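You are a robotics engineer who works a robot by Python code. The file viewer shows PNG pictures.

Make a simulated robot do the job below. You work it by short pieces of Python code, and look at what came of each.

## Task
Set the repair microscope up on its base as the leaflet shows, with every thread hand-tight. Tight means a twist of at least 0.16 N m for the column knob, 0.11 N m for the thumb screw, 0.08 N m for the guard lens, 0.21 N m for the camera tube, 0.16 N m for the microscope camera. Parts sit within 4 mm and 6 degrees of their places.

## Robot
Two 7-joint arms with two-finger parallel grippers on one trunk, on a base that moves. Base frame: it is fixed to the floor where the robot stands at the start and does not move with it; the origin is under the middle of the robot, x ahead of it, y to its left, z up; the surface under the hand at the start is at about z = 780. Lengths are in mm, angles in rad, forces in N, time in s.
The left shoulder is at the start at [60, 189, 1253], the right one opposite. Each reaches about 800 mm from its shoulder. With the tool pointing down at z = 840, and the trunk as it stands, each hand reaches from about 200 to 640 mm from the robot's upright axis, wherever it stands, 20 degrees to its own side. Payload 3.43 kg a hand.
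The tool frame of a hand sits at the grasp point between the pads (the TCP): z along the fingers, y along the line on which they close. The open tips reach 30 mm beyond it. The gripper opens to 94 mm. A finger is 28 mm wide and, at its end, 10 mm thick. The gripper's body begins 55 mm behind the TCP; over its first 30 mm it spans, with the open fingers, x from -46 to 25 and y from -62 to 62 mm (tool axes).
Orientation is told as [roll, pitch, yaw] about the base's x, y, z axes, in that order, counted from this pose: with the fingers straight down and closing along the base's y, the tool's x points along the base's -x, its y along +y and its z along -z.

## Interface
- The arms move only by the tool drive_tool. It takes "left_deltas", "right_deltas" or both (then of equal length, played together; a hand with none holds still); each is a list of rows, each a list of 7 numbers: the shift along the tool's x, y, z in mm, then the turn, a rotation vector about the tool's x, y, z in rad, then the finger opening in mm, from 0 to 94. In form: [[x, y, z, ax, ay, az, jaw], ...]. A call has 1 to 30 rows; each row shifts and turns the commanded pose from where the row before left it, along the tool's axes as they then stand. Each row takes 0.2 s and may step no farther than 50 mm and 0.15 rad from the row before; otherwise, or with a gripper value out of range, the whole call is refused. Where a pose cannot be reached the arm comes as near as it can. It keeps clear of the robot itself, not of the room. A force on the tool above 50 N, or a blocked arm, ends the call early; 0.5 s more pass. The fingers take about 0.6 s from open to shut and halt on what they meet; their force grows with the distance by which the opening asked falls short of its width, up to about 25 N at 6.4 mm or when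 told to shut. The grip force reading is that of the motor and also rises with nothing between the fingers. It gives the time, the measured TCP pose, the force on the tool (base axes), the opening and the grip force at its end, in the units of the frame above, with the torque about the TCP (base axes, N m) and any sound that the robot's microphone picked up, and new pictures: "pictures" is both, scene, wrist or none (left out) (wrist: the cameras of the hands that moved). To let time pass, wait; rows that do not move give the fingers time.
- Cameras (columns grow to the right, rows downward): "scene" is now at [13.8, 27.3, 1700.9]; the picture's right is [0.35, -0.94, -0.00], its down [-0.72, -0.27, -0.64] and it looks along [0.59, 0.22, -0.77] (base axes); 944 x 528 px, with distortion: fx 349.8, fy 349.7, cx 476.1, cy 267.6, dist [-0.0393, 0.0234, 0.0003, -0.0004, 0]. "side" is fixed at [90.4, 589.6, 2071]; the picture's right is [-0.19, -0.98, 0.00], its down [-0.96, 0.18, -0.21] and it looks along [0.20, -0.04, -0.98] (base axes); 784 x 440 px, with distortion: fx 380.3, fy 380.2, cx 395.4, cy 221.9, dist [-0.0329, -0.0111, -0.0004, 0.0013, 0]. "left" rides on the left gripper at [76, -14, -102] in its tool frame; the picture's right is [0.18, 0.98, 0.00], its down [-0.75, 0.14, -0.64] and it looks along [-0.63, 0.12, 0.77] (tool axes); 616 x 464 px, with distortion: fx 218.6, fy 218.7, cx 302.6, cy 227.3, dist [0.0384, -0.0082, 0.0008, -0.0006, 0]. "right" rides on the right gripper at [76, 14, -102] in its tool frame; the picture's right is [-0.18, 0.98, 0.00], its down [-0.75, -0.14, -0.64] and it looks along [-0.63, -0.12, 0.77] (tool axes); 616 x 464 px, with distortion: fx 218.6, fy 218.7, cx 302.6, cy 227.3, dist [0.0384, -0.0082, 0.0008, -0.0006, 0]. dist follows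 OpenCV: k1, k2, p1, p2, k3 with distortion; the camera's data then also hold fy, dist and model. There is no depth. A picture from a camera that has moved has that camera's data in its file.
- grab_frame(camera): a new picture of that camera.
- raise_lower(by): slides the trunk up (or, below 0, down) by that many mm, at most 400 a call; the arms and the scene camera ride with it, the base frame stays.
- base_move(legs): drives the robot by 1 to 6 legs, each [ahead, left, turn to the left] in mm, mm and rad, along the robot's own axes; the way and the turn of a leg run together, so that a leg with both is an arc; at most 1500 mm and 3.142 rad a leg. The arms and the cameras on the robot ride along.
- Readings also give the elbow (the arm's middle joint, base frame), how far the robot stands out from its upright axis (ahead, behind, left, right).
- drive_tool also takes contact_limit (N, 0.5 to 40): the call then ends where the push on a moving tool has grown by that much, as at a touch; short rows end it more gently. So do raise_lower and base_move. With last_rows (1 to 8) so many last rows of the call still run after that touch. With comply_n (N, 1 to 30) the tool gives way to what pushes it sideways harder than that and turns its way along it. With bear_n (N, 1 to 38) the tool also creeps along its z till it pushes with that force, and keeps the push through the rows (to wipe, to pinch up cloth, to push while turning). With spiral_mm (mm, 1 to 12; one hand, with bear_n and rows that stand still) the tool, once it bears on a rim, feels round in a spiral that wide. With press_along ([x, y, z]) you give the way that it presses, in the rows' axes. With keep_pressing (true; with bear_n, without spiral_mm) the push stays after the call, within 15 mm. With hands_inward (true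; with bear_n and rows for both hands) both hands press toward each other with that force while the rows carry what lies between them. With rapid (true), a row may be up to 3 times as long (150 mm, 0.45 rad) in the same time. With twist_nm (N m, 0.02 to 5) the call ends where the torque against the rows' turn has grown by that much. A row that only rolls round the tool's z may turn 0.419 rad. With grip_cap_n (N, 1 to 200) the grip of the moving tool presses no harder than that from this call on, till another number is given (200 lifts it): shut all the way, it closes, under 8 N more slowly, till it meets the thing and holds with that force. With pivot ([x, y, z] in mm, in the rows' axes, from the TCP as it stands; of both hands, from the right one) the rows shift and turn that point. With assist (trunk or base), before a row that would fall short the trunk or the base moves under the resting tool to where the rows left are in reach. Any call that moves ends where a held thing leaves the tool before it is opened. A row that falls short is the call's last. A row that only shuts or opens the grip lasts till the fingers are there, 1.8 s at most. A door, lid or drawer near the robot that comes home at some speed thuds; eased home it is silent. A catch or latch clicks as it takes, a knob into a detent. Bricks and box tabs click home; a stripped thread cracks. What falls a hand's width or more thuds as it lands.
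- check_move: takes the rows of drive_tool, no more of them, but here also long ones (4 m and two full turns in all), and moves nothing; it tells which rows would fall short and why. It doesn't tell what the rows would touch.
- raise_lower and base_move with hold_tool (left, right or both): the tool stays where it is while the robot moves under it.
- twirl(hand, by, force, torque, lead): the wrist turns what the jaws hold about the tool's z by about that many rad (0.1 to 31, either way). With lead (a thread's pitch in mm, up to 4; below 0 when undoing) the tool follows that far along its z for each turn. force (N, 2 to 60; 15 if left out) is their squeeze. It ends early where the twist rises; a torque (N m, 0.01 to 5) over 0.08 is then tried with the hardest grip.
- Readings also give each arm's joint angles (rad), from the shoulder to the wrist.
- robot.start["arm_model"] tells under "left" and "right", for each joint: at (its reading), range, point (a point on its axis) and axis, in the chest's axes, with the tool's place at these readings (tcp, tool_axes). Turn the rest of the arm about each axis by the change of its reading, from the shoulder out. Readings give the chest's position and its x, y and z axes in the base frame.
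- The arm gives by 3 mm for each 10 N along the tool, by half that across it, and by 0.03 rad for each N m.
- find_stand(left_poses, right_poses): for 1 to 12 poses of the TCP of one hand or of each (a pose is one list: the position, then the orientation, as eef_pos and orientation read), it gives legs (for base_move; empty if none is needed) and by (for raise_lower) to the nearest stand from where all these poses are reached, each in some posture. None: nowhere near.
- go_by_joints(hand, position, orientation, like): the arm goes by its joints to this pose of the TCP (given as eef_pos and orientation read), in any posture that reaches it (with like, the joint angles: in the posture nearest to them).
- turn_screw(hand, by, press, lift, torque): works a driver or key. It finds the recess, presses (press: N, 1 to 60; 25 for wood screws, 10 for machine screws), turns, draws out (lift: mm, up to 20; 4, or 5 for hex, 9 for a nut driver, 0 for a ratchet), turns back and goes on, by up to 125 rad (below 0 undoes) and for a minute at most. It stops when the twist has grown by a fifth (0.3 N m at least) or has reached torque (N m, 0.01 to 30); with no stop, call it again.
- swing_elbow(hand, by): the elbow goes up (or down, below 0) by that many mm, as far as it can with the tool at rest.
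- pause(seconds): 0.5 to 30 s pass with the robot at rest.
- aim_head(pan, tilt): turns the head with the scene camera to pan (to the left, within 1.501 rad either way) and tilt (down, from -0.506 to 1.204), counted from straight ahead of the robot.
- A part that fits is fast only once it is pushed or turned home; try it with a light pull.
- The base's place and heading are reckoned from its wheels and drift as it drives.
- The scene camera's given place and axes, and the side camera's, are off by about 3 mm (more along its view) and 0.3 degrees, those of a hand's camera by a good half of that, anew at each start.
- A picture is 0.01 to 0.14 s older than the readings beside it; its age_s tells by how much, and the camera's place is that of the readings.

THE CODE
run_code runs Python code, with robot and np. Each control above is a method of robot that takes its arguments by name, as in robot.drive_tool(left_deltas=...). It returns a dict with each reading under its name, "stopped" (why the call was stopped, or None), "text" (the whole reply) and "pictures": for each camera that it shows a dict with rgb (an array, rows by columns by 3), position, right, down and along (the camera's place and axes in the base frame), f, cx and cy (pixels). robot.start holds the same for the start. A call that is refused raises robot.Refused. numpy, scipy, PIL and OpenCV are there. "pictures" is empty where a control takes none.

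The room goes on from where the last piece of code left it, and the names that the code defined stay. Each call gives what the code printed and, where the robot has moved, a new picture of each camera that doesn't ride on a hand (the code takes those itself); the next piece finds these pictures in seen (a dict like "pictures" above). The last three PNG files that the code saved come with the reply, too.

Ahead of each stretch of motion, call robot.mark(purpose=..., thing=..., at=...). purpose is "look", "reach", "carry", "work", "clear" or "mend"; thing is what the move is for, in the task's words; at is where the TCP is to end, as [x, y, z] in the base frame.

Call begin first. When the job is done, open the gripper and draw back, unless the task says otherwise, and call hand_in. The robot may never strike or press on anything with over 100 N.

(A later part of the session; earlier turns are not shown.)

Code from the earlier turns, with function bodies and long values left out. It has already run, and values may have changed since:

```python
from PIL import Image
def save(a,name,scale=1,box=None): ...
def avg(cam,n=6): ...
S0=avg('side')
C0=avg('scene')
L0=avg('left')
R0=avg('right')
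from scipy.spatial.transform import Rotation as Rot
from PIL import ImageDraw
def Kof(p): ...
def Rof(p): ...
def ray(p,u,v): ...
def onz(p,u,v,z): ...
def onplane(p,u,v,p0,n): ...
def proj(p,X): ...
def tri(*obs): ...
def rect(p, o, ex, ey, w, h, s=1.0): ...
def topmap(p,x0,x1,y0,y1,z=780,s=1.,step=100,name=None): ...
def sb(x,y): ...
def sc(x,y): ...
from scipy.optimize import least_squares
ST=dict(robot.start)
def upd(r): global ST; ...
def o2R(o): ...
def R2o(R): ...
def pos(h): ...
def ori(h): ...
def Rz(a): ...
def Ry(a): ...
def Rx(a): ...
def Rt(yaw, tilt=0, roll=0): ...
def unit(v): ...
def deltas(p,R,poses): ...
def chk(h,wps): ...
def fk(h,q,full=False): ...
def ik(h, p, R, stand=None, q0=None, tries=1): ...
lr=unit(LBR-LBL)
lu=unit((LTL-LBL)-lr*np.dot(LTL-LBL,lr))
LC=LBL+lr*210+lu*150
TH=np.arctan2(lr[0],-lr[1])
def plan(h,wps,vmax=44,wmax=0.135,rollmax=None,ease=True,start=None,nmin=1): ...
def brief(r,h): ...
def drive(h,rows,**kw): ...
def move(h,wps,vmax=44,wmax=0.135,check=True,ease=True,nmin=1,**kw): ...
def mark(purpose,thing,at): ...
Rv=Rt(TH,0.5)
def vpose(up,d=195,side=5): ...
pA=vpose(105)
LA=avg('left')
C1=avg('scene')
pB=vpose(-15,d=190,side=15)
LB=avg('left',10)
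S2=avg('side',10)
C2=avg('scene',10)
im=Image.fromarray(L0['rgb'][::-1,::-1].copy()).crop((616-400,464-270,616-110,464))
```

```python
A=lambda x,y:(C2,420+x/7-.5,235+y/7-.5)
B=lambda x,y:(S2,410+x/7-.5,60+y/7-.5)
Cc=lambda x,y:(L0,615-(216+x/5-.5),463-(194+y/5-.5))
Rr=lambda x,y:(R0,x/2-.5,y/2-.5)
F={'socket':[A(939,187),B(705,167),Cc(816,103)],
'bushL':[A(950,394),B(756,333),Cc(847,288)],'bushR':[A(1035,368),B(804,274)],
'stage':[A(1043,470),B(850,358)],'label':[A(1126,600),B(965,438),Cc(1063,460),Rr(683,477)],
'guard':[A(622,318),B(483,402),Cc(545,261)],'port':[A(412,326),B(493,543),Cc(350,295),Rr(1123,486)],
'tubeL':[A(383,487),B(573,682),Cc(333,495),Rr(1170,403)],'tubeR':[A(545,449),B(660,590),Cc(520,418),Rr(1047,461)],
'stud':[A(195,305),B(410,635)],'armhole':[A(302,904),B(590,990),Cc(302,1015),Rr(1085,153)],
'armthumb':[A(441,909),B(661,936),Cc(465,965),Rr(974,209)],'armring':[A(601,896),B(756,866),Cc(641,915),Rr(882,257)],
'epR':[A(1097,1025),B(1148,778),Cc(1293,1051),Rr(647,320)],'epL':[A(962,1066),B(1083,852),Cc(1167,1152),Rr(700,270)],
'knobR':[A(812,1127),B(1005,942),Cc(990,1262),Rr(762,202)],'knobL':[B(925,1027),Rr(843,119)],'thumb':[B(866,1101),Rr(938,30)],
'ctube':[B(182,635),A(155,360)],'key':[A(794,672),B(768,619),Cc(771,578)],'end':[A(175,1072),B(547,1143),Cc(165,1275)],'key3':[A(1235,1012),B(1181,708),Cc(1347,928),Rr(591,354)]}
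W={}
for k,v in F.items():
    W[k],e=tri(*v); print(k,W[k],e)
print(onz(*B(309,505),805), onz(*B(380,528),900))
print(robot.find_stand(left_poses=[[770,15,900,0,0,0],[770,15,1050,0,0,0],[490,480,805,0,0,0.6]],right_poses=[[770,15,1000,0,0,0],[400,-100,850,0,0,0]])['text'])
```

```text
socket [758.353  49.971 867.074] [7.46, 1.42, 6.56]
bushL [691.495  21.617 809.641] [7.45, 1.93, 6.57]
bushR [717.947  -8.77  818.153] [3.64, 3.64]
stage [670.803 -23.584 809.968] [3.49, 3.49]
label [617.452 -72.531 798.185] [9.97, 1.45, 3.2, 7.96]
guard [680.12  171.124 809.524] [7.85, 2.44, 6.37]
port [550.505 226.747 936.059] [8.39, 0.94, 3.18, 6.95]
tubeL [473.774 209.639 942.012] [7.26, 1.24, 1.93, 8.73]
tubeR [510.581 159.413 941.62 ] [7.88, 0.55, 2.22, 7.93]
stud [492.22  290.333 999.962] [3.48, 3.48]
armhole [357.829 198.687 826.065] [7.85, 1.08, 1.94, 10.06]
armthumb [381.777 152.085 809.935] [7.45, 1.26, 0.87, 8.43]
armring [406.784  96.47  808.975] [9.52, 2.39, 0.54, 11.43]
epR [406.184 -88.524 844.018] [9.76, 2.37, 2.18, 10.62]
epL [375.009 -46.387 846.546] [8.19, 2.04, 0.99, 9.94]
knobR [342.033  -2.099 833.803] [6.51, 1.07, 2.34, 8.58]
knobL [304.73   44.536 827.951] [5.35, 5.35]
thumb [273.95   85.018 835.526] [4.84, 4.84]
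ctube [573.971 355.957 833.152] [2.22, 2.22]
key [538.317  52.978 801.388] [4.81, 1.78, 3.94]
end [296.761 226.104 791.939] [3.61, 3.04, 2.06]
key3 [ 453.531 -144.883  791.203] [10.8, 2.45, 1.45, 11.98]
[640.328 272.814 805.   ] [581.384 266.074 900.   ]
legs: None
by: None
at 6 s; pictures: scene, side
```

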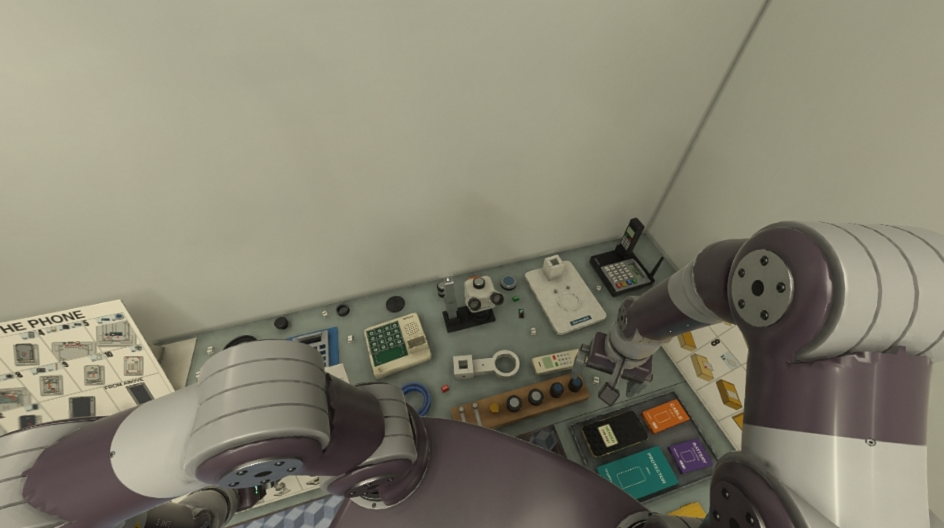

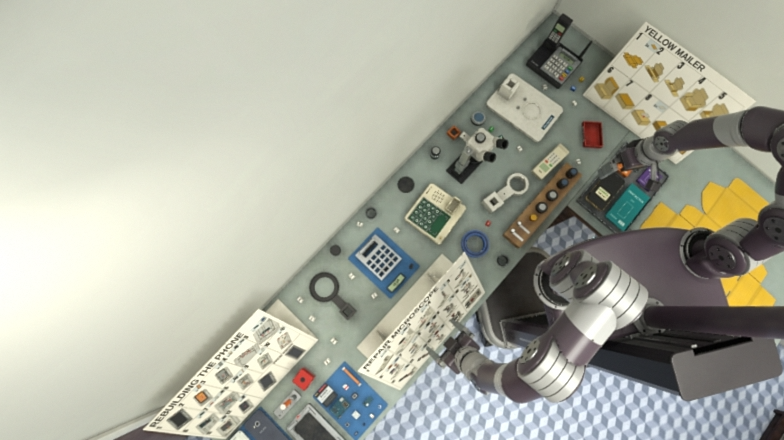

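```python
def adj(p,x):
    q=dict(p); Rm=Rof(p)@Rot.from_rotvec(x[3:6]).as_matrix().T
    q['position']=np.array(p['position'])+x[:3]; q['right'],q['down'],q['along']=Rm; return q
cams=[C2,S2,L0,R0]; sig=[(4,.006),(4,.006),(2,.004),(2,.004)]
names=list(F)
def res(x):
    cs=[adj(c,x[6*i:6*i+6]) for i,c in enumerate(cams)]; r=[]
    for i,s in enumerate(sig): r+=list(x[6*i:6*i+3]/s[0])+list(x[6*i+3:6*i+6]/s[1])
    for j,n in enumerate(names):
        X=x[24+3*j:27+3*j]
        for p,u,v in F[n]:
            i=[id(c) for c in cams].index(id(p)); r+=list((proj(cs[i],X)-[u,v])/0.4)
    return np.array(r)
x0=np.r_[np.zeros(24),np.concatenate([W[n] for n in names])]
s=least_squares(res,x0,loss='soft_l1',x_scale=np.r_[np.tile([1,1,1,.002,.002,.002],4),np.ones(3*len(names))])
print(s.x[:24].reshape(4,6)); print(np.sqrt(np.mean((s.fun[24:]*.4)**2)))
for j,n in enumerate(names): W[n]=s.x[24+3*j:27+3*j]; print(n,W[n])
C2a,S2a,L0a,R0a=[adj(c,s.x[6*i:6*i+6]) for i,c in enumerate(cams)]
for c in (C0,C1,C2): print(c['position'],c['along'])
print(R0['position'],L0['position'],ST['right_eef_pos'],ST['chest position'],ST['robot x, y, heading'])
```

```text
[[-1.978  0.217 -1.574  0.001  0.01  -0.006]
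 [ 0.306 -0.531  0.654  0.003  0.002 -0.004]
 [-2.398  0.483  0.557  0.     0.     0.003]
 [ 6.184 -0.4   -0.337 -0.004 -0.002 -0.001]]
0.2476743973625705
socket [755.948  48.658 859.736]
bushL [691.312  19.33  797.836]
bushR [719.278 -13.806 798.203]
stage [671.246 -28.482 790.372]
label [613.546 -72.964 797.081]
guard [679.085 170.724 799.325]
port [550.08  225.987 932.006]
tubeL [473.171 209.69  936.983]
tubeR [509.525 158.622 937.772]
stud [491.105 289.875 988.547]
armhole [356.759 199.595 818.207]
armthumb [380.931 152.236 802.102]
armring [405.446  96.132 801.465]
epR [404.966 -90.524 836.059]
epL [373.745 -48.353 838.822]
knobR [341.533  -3.114 824.123]
knobL [306.993  44.44  821.283]
thumb [276.255  85.47  828.717]
ctube [573.101 356.184 818.578]
key [539.467  50.521 783.731]
end [291.933 227.079 781.532]
key3 [ 453.092 -147.424  783.148]
[  13.8   27.3 1700.9] [ 0.594  0.225 -0.772]
[  11.4   29.  1704.2] [ 0.595  0.224 -0.772]
[  11.4   28.6 1704.2] [ 0.595  0.224 -0.772]
[ 255.9  -94.3 1168.4] [ 340.6  137.  1246. ] [330.0, -108.4, 1065.6] [-1.4, 1.0, 1256.0] [3.8, -1.0, -0.003]
at 6 s; pictures: none, as the robot has not moved
```

```python
n_=np.array([np.cos(TH),np.sin(TH),0]); v_=np.array([-np.sin(TH),np.cos(TH),0])
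UV=lambda X:np.array([np.dot(X[:3],n_),np.dot(X[:3],v_)])
XY=lambda U,V,z=0:U*n_+V*v_+[0,0,z]
for k in W: print(k,UV(W[k]),W[k][2])
for nm,kw in [('R',dict(right_poses=[[756,49,1000,0,0,0.7],[672,-26,830,0,0,0.7]])),('L',dict(left_poses=[[756,49,1000,0,0,0.7],[672,-26,830,0,0,0.7]])),
  ('R2',dict(right_poses=[[756,49,1000,0,0,0.7],[672,-26,830,0,0,0.7],[490,480,810,0,0,0.7],[250,130,830,0,0,0.7]])),
  ('L2',dict(left_poses=[[756,49,1000,0,0,0.7],[672,-26,830,0,0,0.7],[490,480,810,0,0,0.7]])),
  ('RL',dict(right_poses=[[756,49,1000,0,0,0.7],[672,-26,830,0,0,0.7]],left_poses=[[756,49,1000,0,0,0]])),
  ('Lb',dict(left_poses=[[100,760,830,0,0,0.7]]))]:
    print(nm,robot.find_stand(**kw)['text'].replace('\n',' '))
save(S2['rgb'],'a.png',4,(460,170,784,420))
save(R0['rgb'],'b.png',6,(250,0,430,110))
```

```text
socket [ 636.101 -411.341] 859.7363347929238
bushL [ 566.716 -396.382] 797.8361736456599
bushR [ 569.432 -439.656] 798.2030628180394
stage [ 522.113 -422.824] 790.371942042162
label [ 449.27  -424.168] 797.0811654824897
guard [ 647.102 -267.511] 799.3251102207264
port [ 576.425 -146.263] 932.0062461542971
tubeL [ 504.948 -113.527] 936.9833722960159
tubeR [ 503.716 -176.201] 937.7716913742788
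stud [567.128 -59.815] 988.5465635461698
armhole [405.441 -52.272] 818.2065833964417
armthumb [ 396.636 -104.708] 802.102282418364
armring [ 382.896 -164.373] 801.4645306328513
epR [ 271.295 -313.993] 836.0589208192932
epL [ 271.347 -261.522] 838.8222163992845
knobR [ 272.433 -205.997] 824.1233606061643
knobL [ 273.028 -147.226] 821.2829569723957
thumb [272.789 -95.96 ] 828.7170830593078
ctube [672.489 -55.417] 818.5777655558206
key [ 463.353 -280.858] 783.7308916319708
end [369.755   8.426] 781.5317390249154
key3 [ 276.042 -388.365] 783.1482763765598
R legs: [[150.0, 225.0, 0.0], [0.0, 0.0, 0.524]] by: 0.0
L legs: None by: None
R2 legs: [[150.0, 225.0, 0.0], [0.0, 0.0, 0.524]] by: 100.0
L2 legs: None by: None
RL legs: None by: None
Lb legs: [[0.0, 150.0, 0.0]] by: 0.0
at 6 s; pictures: scene, side, a.png, b.png
```

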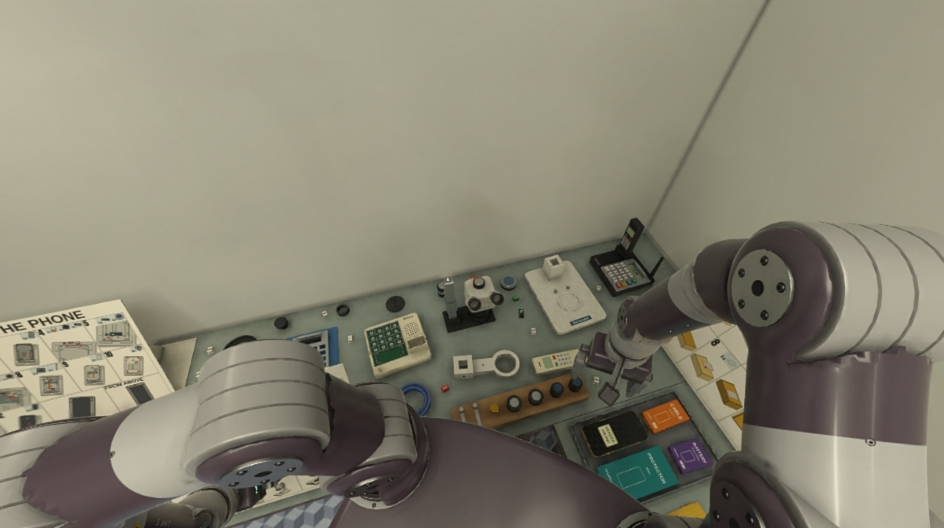

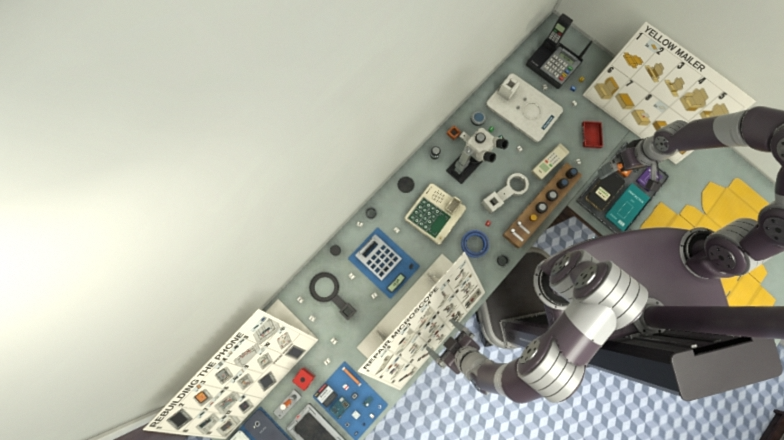

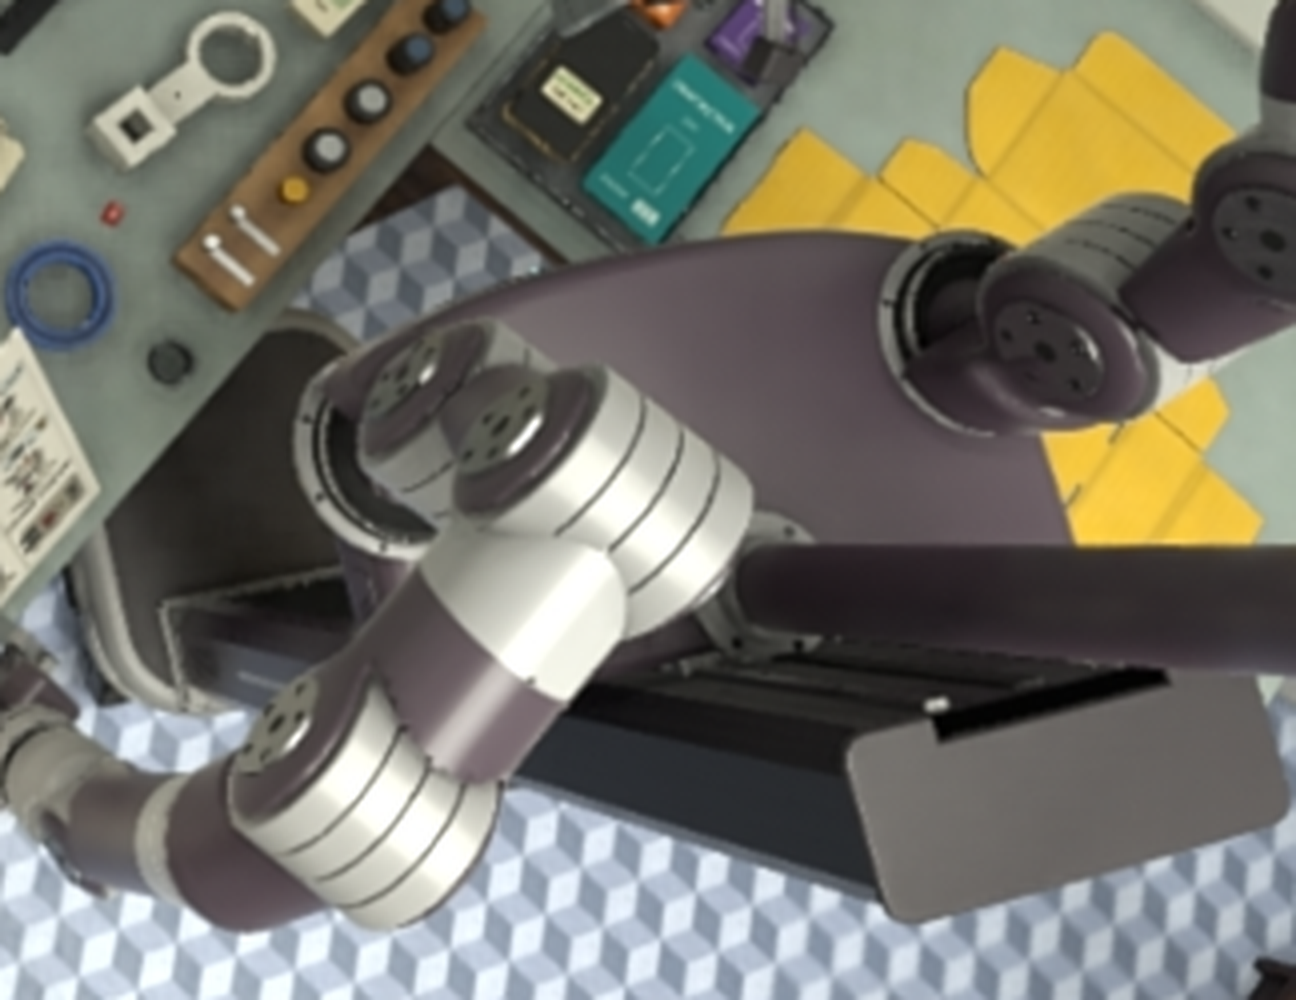

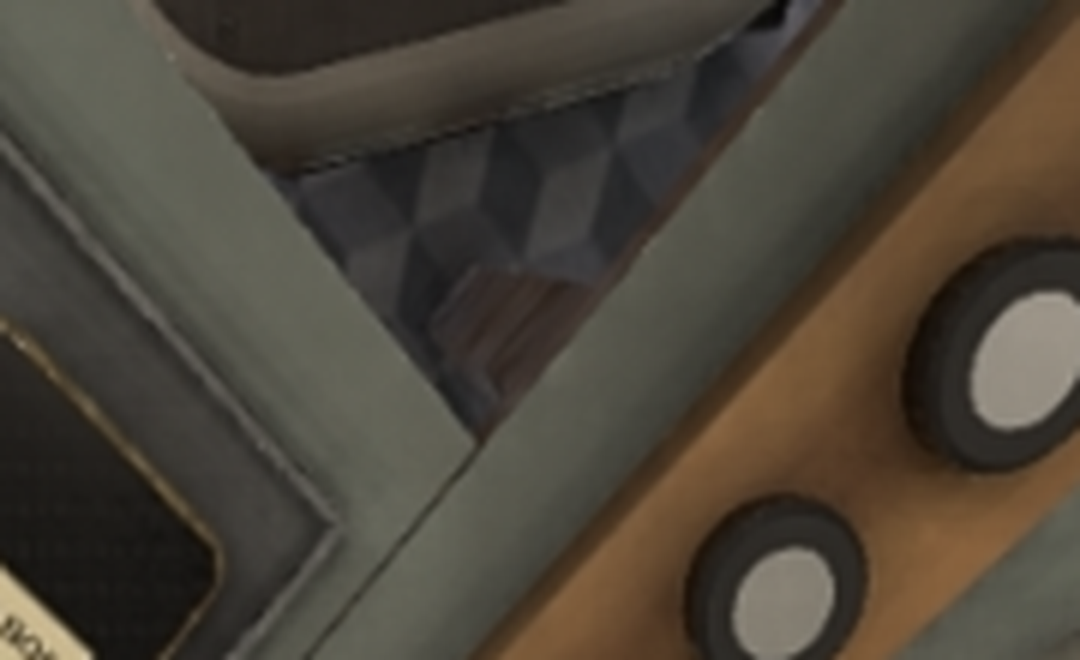

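```python
Rb=lambda x,y:(R0a,250+x/6-.5,y/6-.5)
for q in [(470,268),(428,325),(600,285)]: X=onz(*Rb(*q),0); print('leg',X,UV(X))
X=onz(*Rb(478,442),777); print('corner',X,UV(X))
for q in [(160,40),(820,10)]: X=onz(*Rb(*q),777); print('edge',X,UV(X))
for q in [(280,175),(740,35)]: 
    for z in (50,150): print('basefront',z,onz(*Rb(*q),z))
Sa=lambda x,y:(S2a,460+x/4-.5,170+y/4-.5)
X=onz(*Sa(430,143),777); print('corner',X,UV(X))
X=onz(*Sa(20,612),777); print('edge',X,UV(X))
for z in (200,300):
  print('colfoot',z,onz(*Sa(163,605),z),onz(*Sa(175,700),z),'base',onz(*Sa(290,315),z),onz(*Sa(75,560),z))
for z in (1350,1450): print('coltop',z,[onz(*Sa(*q),z) for q in [(850,745),(905,920),(1250,680),(1290,820)]])
sb2=lambda x,y:(S2a,280+x/5-.5,170+y/5-.5)
for nm,q,z in [('plate',(629,73),781),('cup1',(456,215),790),('cknob',(277,402),800),('brring',(221,585),785),('brhub',(338,706),805),('cam',(114,1048),820),('light',(975,368),792),('cup2',(1113,452),790),('clip1',(1165,305),820),('clip2',(1197,266),820),('wall',(300,280),777),('lflTR',(922,408),1046)]:
    X=onz(*sb2(*q),z); W[nm]=X; print(nm,X,UV(X))
save(S2['rgb'],'a.png',10,(270,220,400,320))
save(C2['rgb'],'b.png',8,(260,280,440,420))
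save(S2['rgb'],'c.png',12,(270,350,350,420))
```

```text
leg [291.801  -1.409   0.   ] [ 233.509 -174.996]
leg [315.674 -33.035   0.   ] [ 233.838 -214.619]
leg [317.095  84.132   0.   ] [ 304.79  -121.368]
corner [303.816 -64.999 777.   ] [ 205.269 -233.225]
edge [ 224.902 -122.78   777.   ] [ 107.465 -232.61 ]
edge [246.252  11.125 777.   ] [ 204.396 -137.79 ]
basefront 50 [ 225.345 -116.942   50.   ]
basefront 150 [ 228.631 -114.952  150.   ]
basefront 50 [218.102 162.316  50.   ]
basefront 150 [222.036 139.329 150.   ]
corner [301.27  -64.427 777.   ] [ 203.565 -231.248]
edge [-19.377 381.426 777.   ] [211.704 317.872]
colfoot 200 [-93.625 118.981 200.   ] [-202.94   131.314  200.   ] base [ 215.901 -121.313  200.   ] [-21.882 210.334 200.   ]
colfoot 300 [-83.777 144.097 300.   ] [-187.251  155.771  300.   ] base [209.212 -83.359 300.   ] [-15.867 230.569 300.   ]
coltop 1350 [array([-105.961,  109.24 , 1350.   ]), array([-185.559,  106.951, 1350.   ]), array([-123.098,  -99.391, 1350.   ]), array([-189.769,  -98.727, 1350.   ])]
coltop 1450 [array([ -78.709,  175.731, 1450.   ]), array([-147.277,  173.758, 1450.   ]), array([ -93.471,   -3.991, 1450.   ]), array([-150.904,   -3.419, 1450.   ])]
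plate [484.476 480.657 781.   ] [675.478  97.353]
cup1 [403.917 619.034 790.   ] [693.23  256.485]
cknob [297.031 760.323 800.   ] [691.573 433.642]
brring [184.655 818.979 785.   ] [636.272 547.706]
brhub [ 91.832 752.438 805.   ] [522.078 549.573]
cam [-88.534 923.606 820.   ] [479.212 794.508]
light [231.017 291.505 792.   ] [359.22   96.463]
cup2 [157.52  212.599 790.   ] [253.179  76.885]
clip1 [245.088 162.877 820.   ] [293.88  -15.223]
clip2 [266.865 134.909 820.   ] [294.705 -50.66 ]
wall [382.094 734.141 777.   ] [744.288 361.931]
lflTR [ 187.307  383.891 1046.   ] [379.162 196.703]
at 6 s; pictures: a.png, b.png, c.png
```

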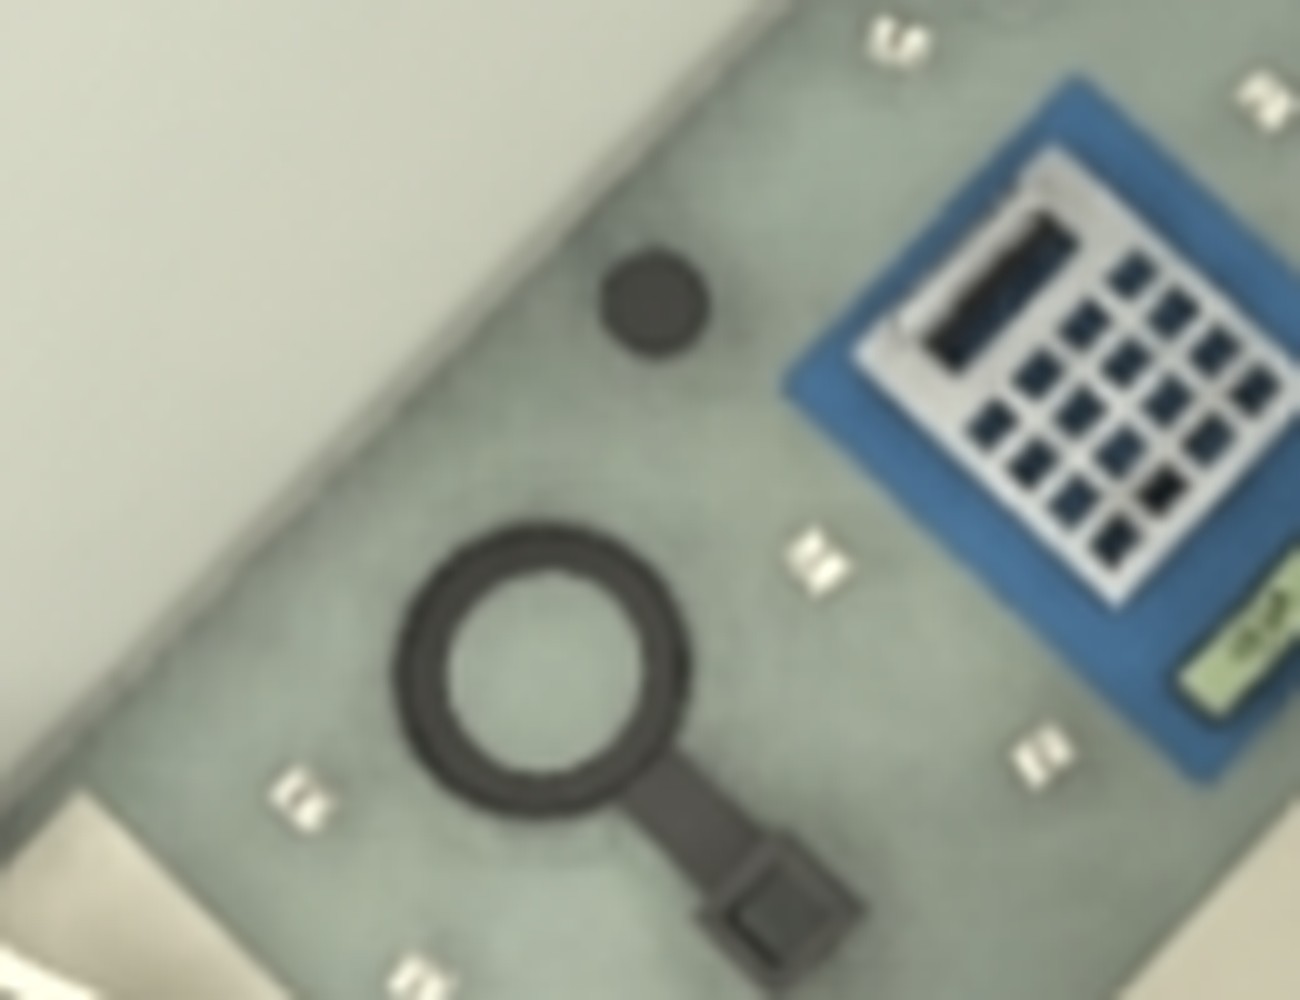

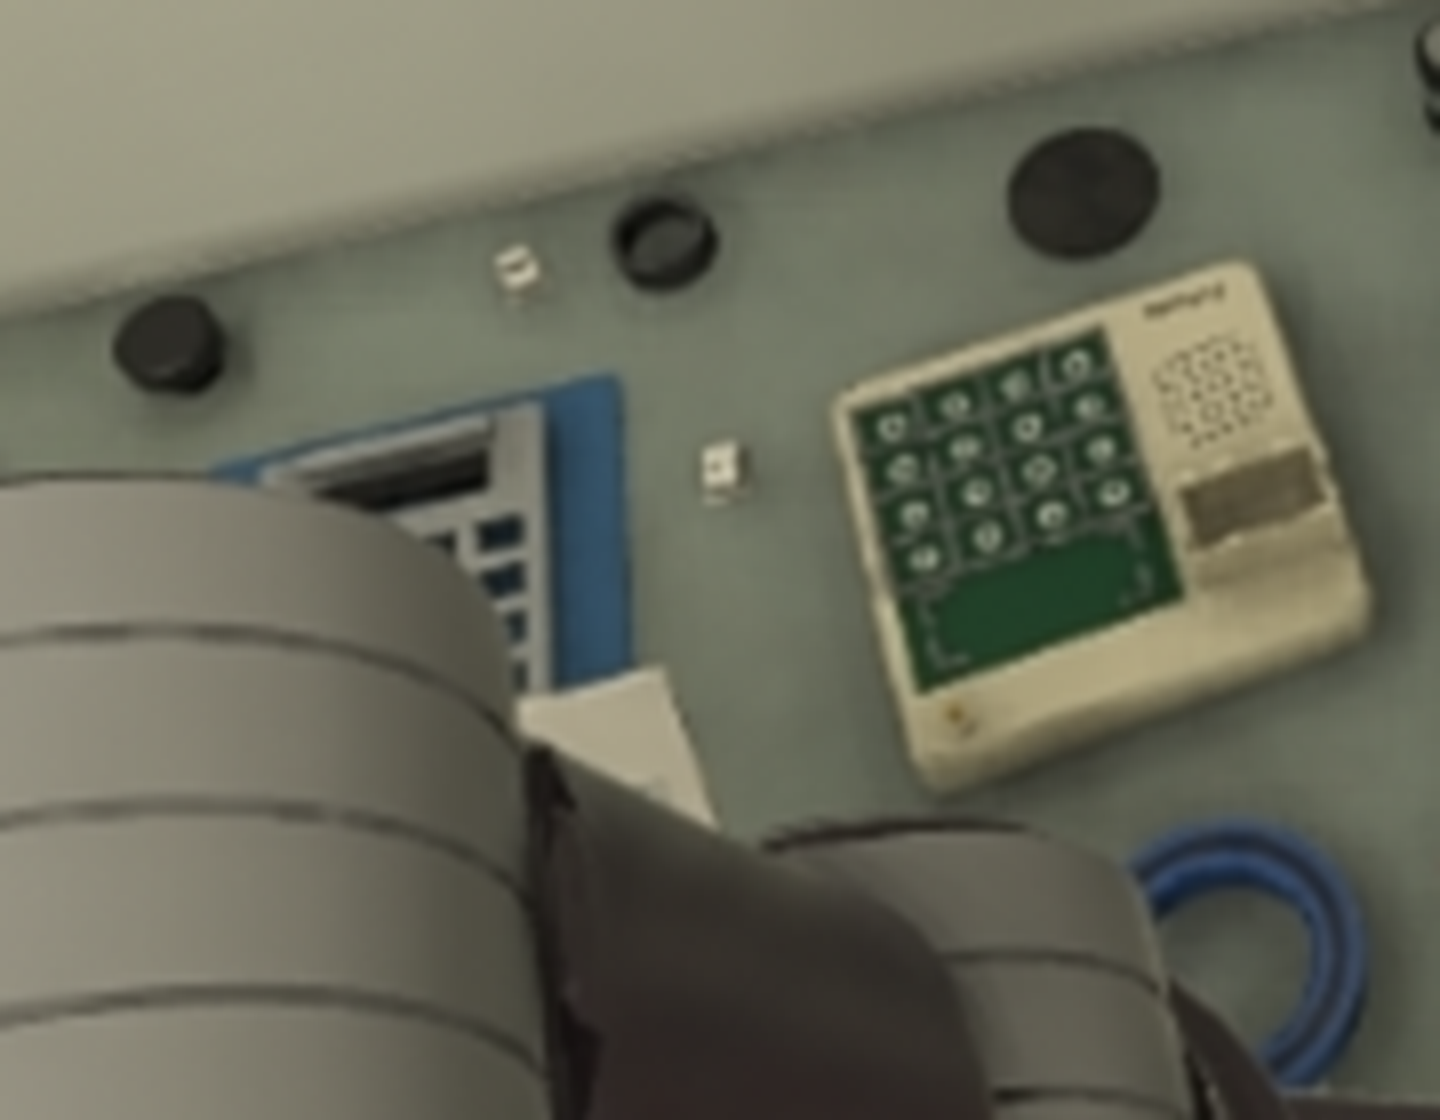

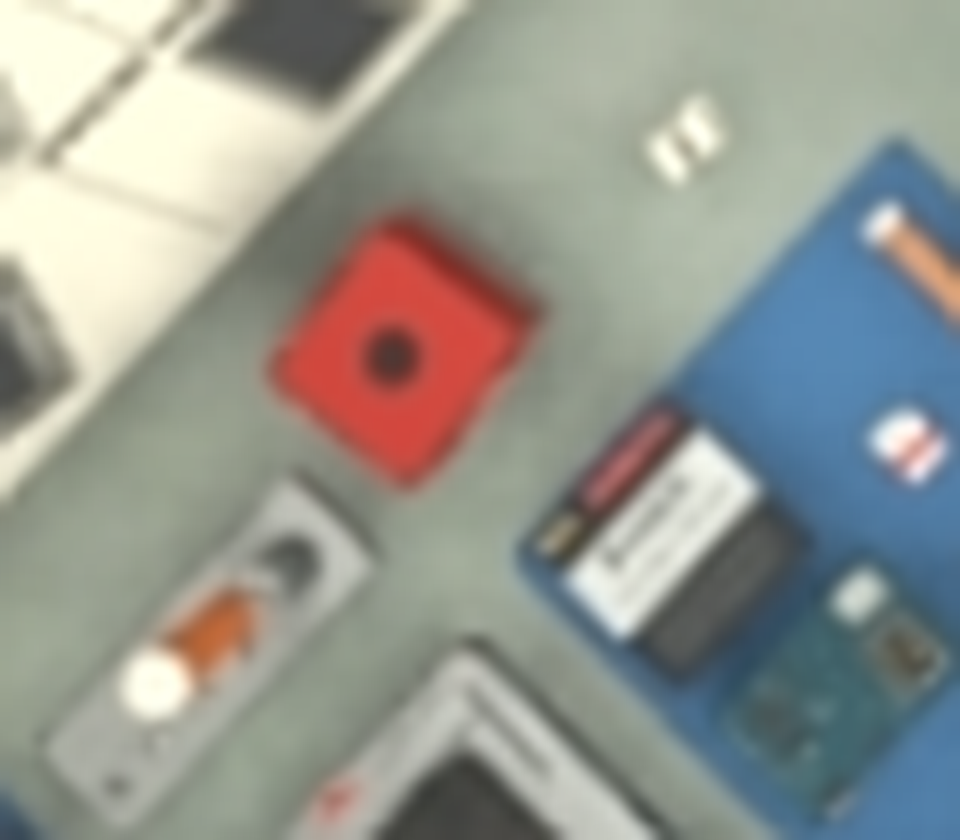

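```python
im=Image.fromarray(S0['rgb']).crop((500,220,720,400)).resize((220*6,180*6),Image.LANCZOS); d=ImageDraw.Draw(im)
for z,c in [(1000,'red'),(1050,'yellow'),(1100,'lime'),(1150,'cyan')]:
    pts=[proj(S2a,[x,y,z]) for x,y in [(-90,250),(60,255),(120,189)]]
    d.line([((p[0]+.5-500)*6,(p[1]+.5-220)*6) for p in pts],fill=c)
im.save('a.png')
save(LB['rgb'],'b.png',2)
```

```text
at 6 s; pictures: a.png, b.png
```

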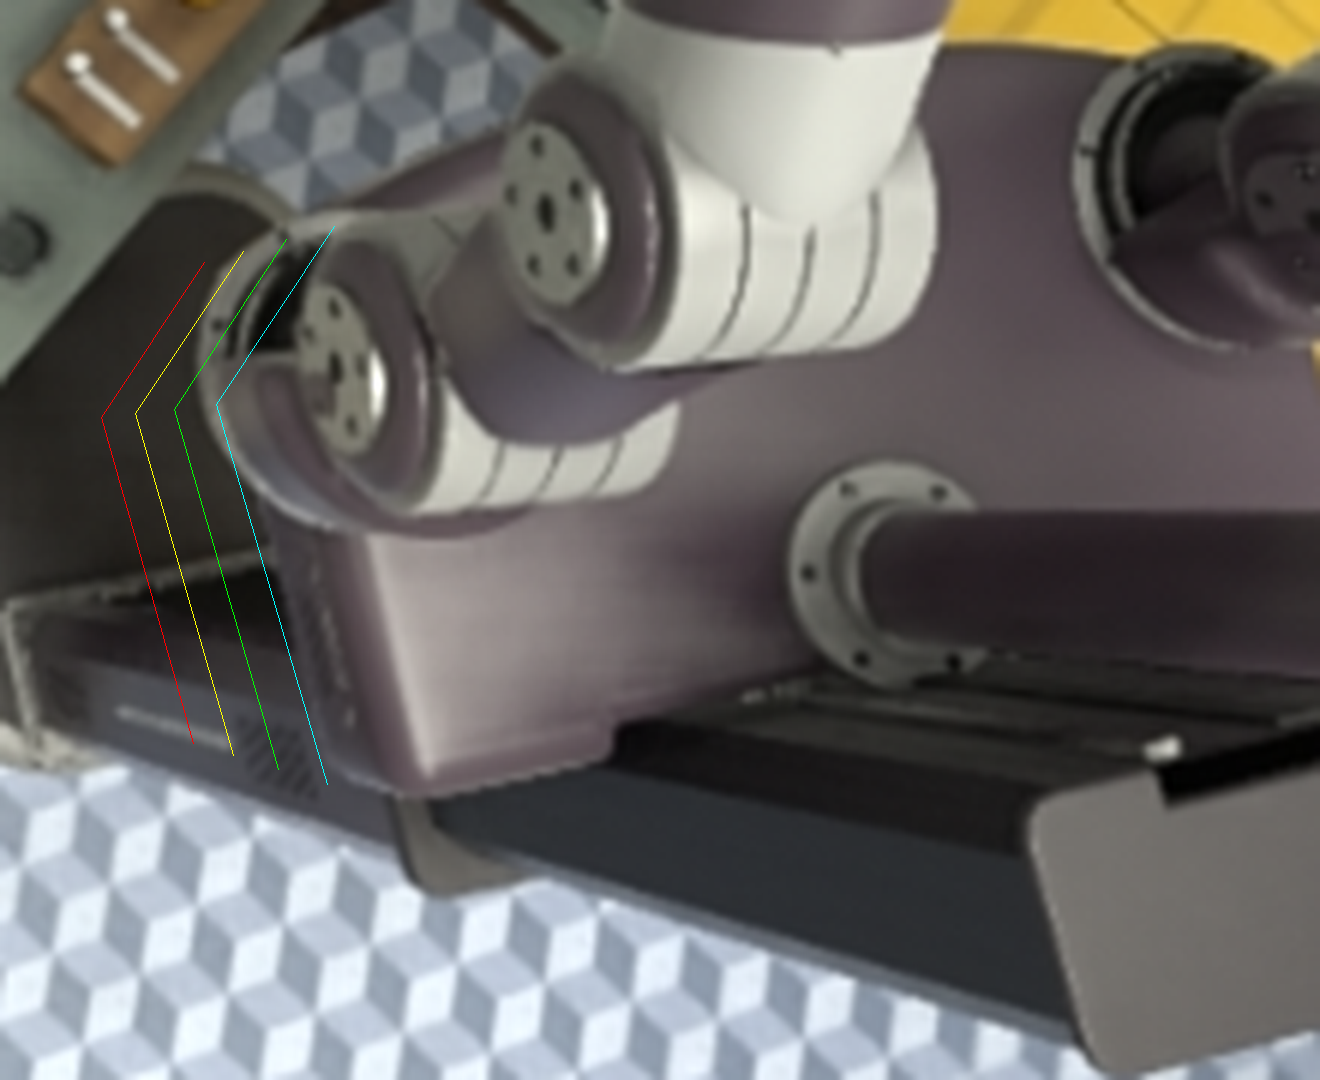

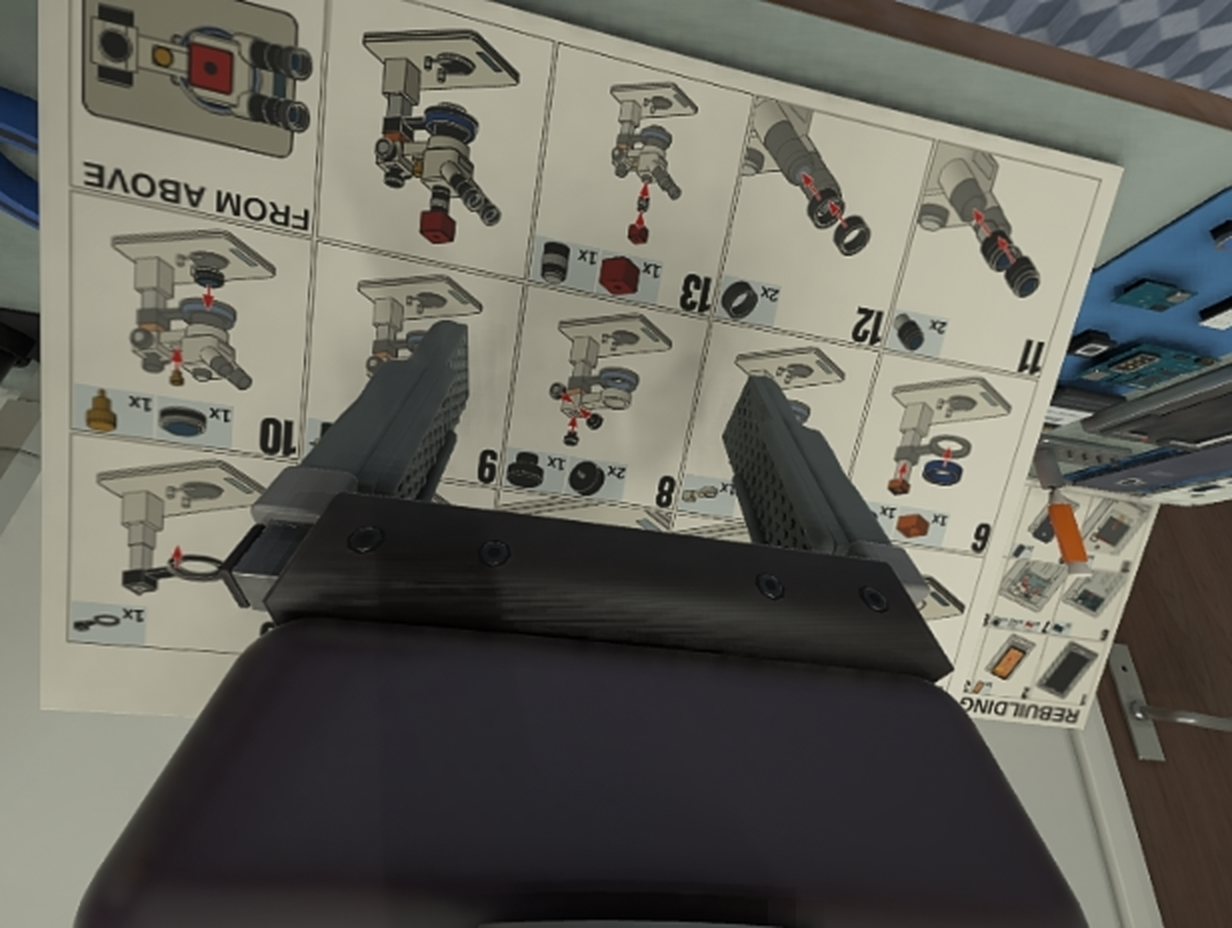

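```python
import time
t0=time.time()
for z in (835,765,700):
  for x in (110,150,190,230):
    line=''
    for y in (0,-70,-130,-190,-250,-310,-370):
        t=chk('right',[([330,y,z+100],Rt(0)),([x,y,z+60],Rt(0)),([x,y,z],Rt(0))])
        line+=(' ok ' if 'every row' in t else ' -- ')
        if 'every row' not in t: last=t
    print(z,x,line)
print(last,time.time()-t0)
```

```text
835 110  --  --  --  --  --  ok  ok 
835 150  --  --  --  --  --  ok  ok 
835 190  --  --  --  --  ok  ok  ok 
835 230  ok  ok  ok  ok  ok  ok  ok 
765 110  --  --  --  --  ok  ok  ok 
765 150  --  --  --  --  ok  ok  ok 
765 190  ok  ok  ok  ok  ok  ok  ok 
765 230  ok  ok  ok  ok  ok  ok  ok 
700 110  --  --  --  ok  ok  ok  ok 
700 150  --  ok  ok  ok  ok  ok  ok 
700 190  ok  ok  ok  ok  ok  ok  ok 
700 230  ok  ok  ok  ok  ok  ok  ok 
right hand would fall short: row 2, 3 (row 2: the arm would meet the robot's body; short by 27.0 mm and 0.0 rad; the last pose is in reach with the trunk moved by -500.0 mm; with assist the robot looks for a place from which the rows are in reach) 27.970577716827393
at 6 s; pictures: scene, side
```

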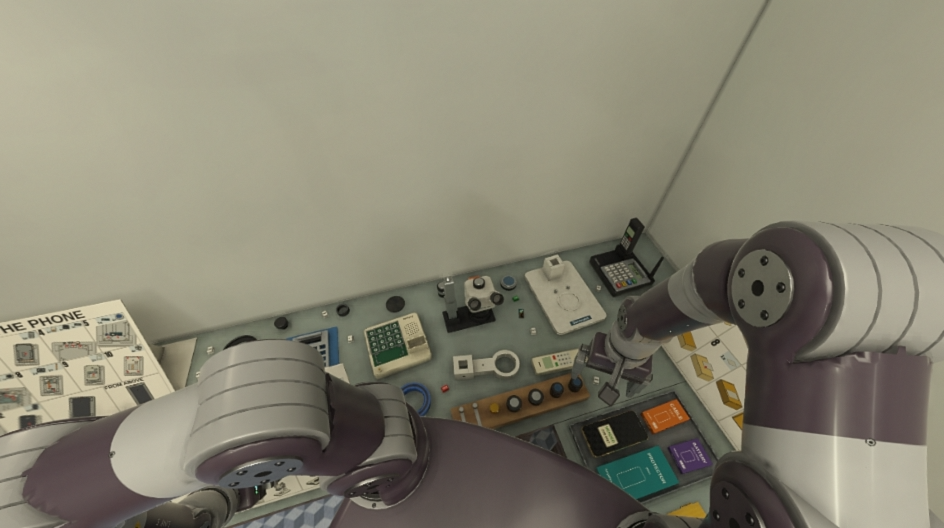

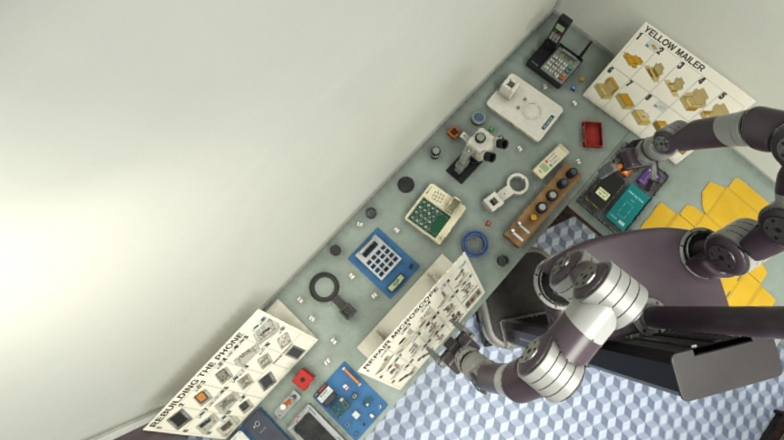

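```python
a=topmap(S2a,-320,420,-350,350,z=200,s=1.1,step=50); b=topmap(R0a,-320,420,-350,350,z=150,s=1.1,step=50)
im=Image.new('RGB',(a.width*2,a.height)); im.paste(a,(0,0)); im.paste(b,(a.width,0)); im.save('a.png')
```

```text
at 6 s; pictures: a.png
```

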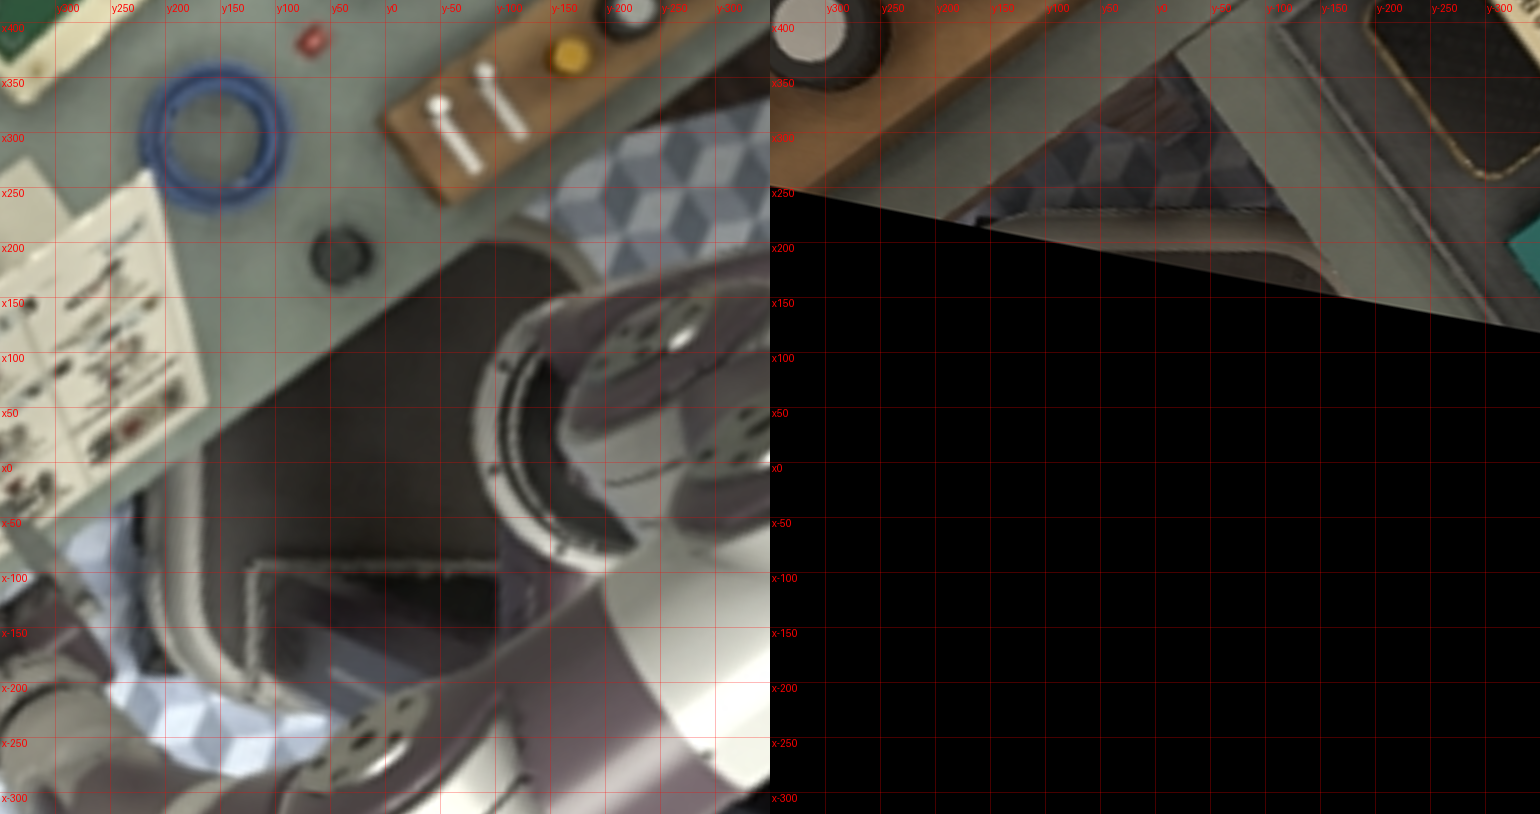

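```python
def leg_to(U,V,hd,cur=None):
    x,y,h=ST['robot x, y, heading'] if cur is None else cur
    d=Rz(-h)@(XY(U,V)-[x,y,0]); th=hd-h
    a=Rz(-th/2)@d/(np.sinc(th/2/np.pi)); return [float(a[0]),float(a[1]),float(th)]
lg=leg_to(112,58,TH); print(lg)
def clear(lg):
    x,y,h=ST['robot x, y, heading']; out=[]
    for t in np.linspace(0,1,11):
        th=lg[2]*t; c=np.array([x,y,0])+Rz(h+th/2)@np.array([lg[0],lg[1],0])*t*np.sinc(th/2/np.pi)
        m=1e9
        for U,V in [(233,-175),(273,-175),(233,-215)]:
            l=np.abs(Rz(-h-th)@(XY(U,V)-c))[:2]-[135,120]
            m=min(m,np.linalg.norm(np.maximum(l,0))-90)
        out.append(round(m))
    return out
print(clear(lg))
print(chk('left',[(pA+[0,-10,110],Rt(TH,0.4)),([200,400,1220],Rt(0.3,0.15)),([340,260,1230],Rt(0,0.1))]))
```

```text
[86.18244707482917, 94.08522749126482, 0.6413012701516535]
[63, 53, 42, 29, 14, -1, -12, -15, -8, 6, 23]
every row is in reach
at 6 s; pictures: scene, side
```

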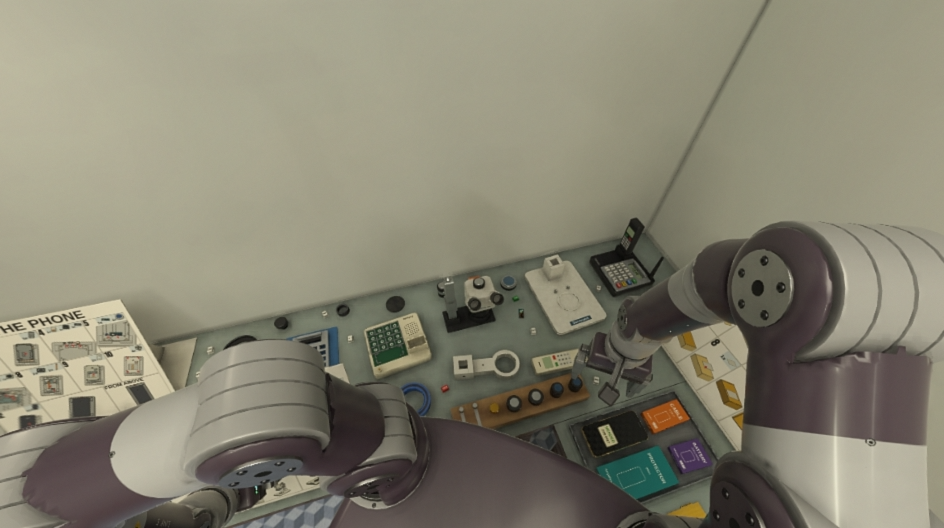

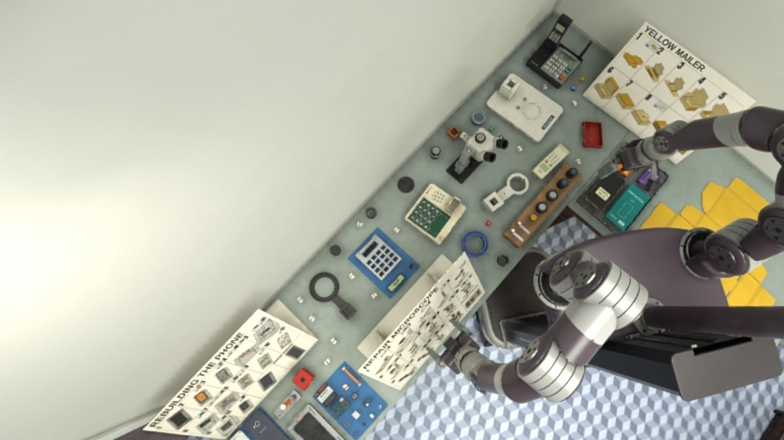

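```python
l1=leg_to(10,60,TH); print(l1,clear(l1))
mark('clear','leaflet',[340,260,1230])
r=move('left',[(pA+[0,-10,110],Rt(TH,0.4)),([200,400,1220],Rt(0.3,0.15)),([340,260,1230],Rt(0,0.1))])
L3=avg('left');C3=avg('scene')
mark('reach','stage plate',XY(440,-50,1066))
r=upd(robot.base_move(legs=[l1,[105,0,0]])); print(r['text'])
L4=avg('left');R4=avg('right');C4=avg('scene');S4=avg('side')
def show(p,name,s=2,flip=True):
    a=p['rgb'][:300][::-1,::-1].copy() if flip else p['rgb']
    save(a,name,s)
show(R4,'a.png',2.5);show(L4,'b.png',2.5)
```

```text
[-12.938883296783297, 63.30984367630425, 0.6413012701516535] [63, 63, 62, 59, 55, 49, 45, 43, 44, 48, 55]
left t 9.7 pos [341.3, 260.9, 1229.4] ori [-0.001, -0.099, -0.002] F [0.5, 0.9, -0.1] T [-0.01, 0.0, 0.05] w 93.8 g 0.0 q [0.271, -0.173, 0.328, 2.051, 0.037, 0.84, -0.297]  
   >> left joints allow a turn about the tool's z of: [2.618, -3.316]
   err [ 1.3  0.9 -0.6] [-0.001  0.001 -0.002]
t: 13.1
left_eef_pos: [168.2, 537.4, 1226.9]
left_orientation: [-0.003, -0.097, 0.652]
left_contact_force: [0.3, 0.5, 0.4]
left_ft_torque: [0.0, 0.04, 0.0]
left_width: 93.8
left_gripper_force: 0.1
left_joint angles: [0.272, -0.171, 0.328, 2.051, 0.037, 0.84, -0.298]
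left_elbow: [7.1, 332.5, 1564.9]
right_eef_pos: [385.4, 239.1, 1064.6]
right_orientation: [0.0, 0.004, 0.653]
right_contact_force: [0.8, 0.2, -0.4]
right_ft_torque: [-0.03, -0.01, 0.0]
right_width: 94.0
right_gripper_force: 0.1
right_joint angles: [-0.286, 0.204, 0.483, 2.108, 0.0, 0.346, 0.284]
right_elbow: [310.7, 140.9, 1515.7]
trunk travel left (down, up): [-830.0, 160.0]
robot x, y, heading: [54.6, 118.8, 0.655]
stands out: [385.0, 256.0, 324.0, 270.0]
chest position: [56.7, 123.5, 1257.9]
chest axes: [[0.7932, 0.609, -0.0027], [-0.609, 0.7932, -0.0004], [0.0019, 0.002, 1.0]]
head pan, tilt: [0.361, 0.881]
at 13 s; pictures: scene, side, a.png, b.png
```

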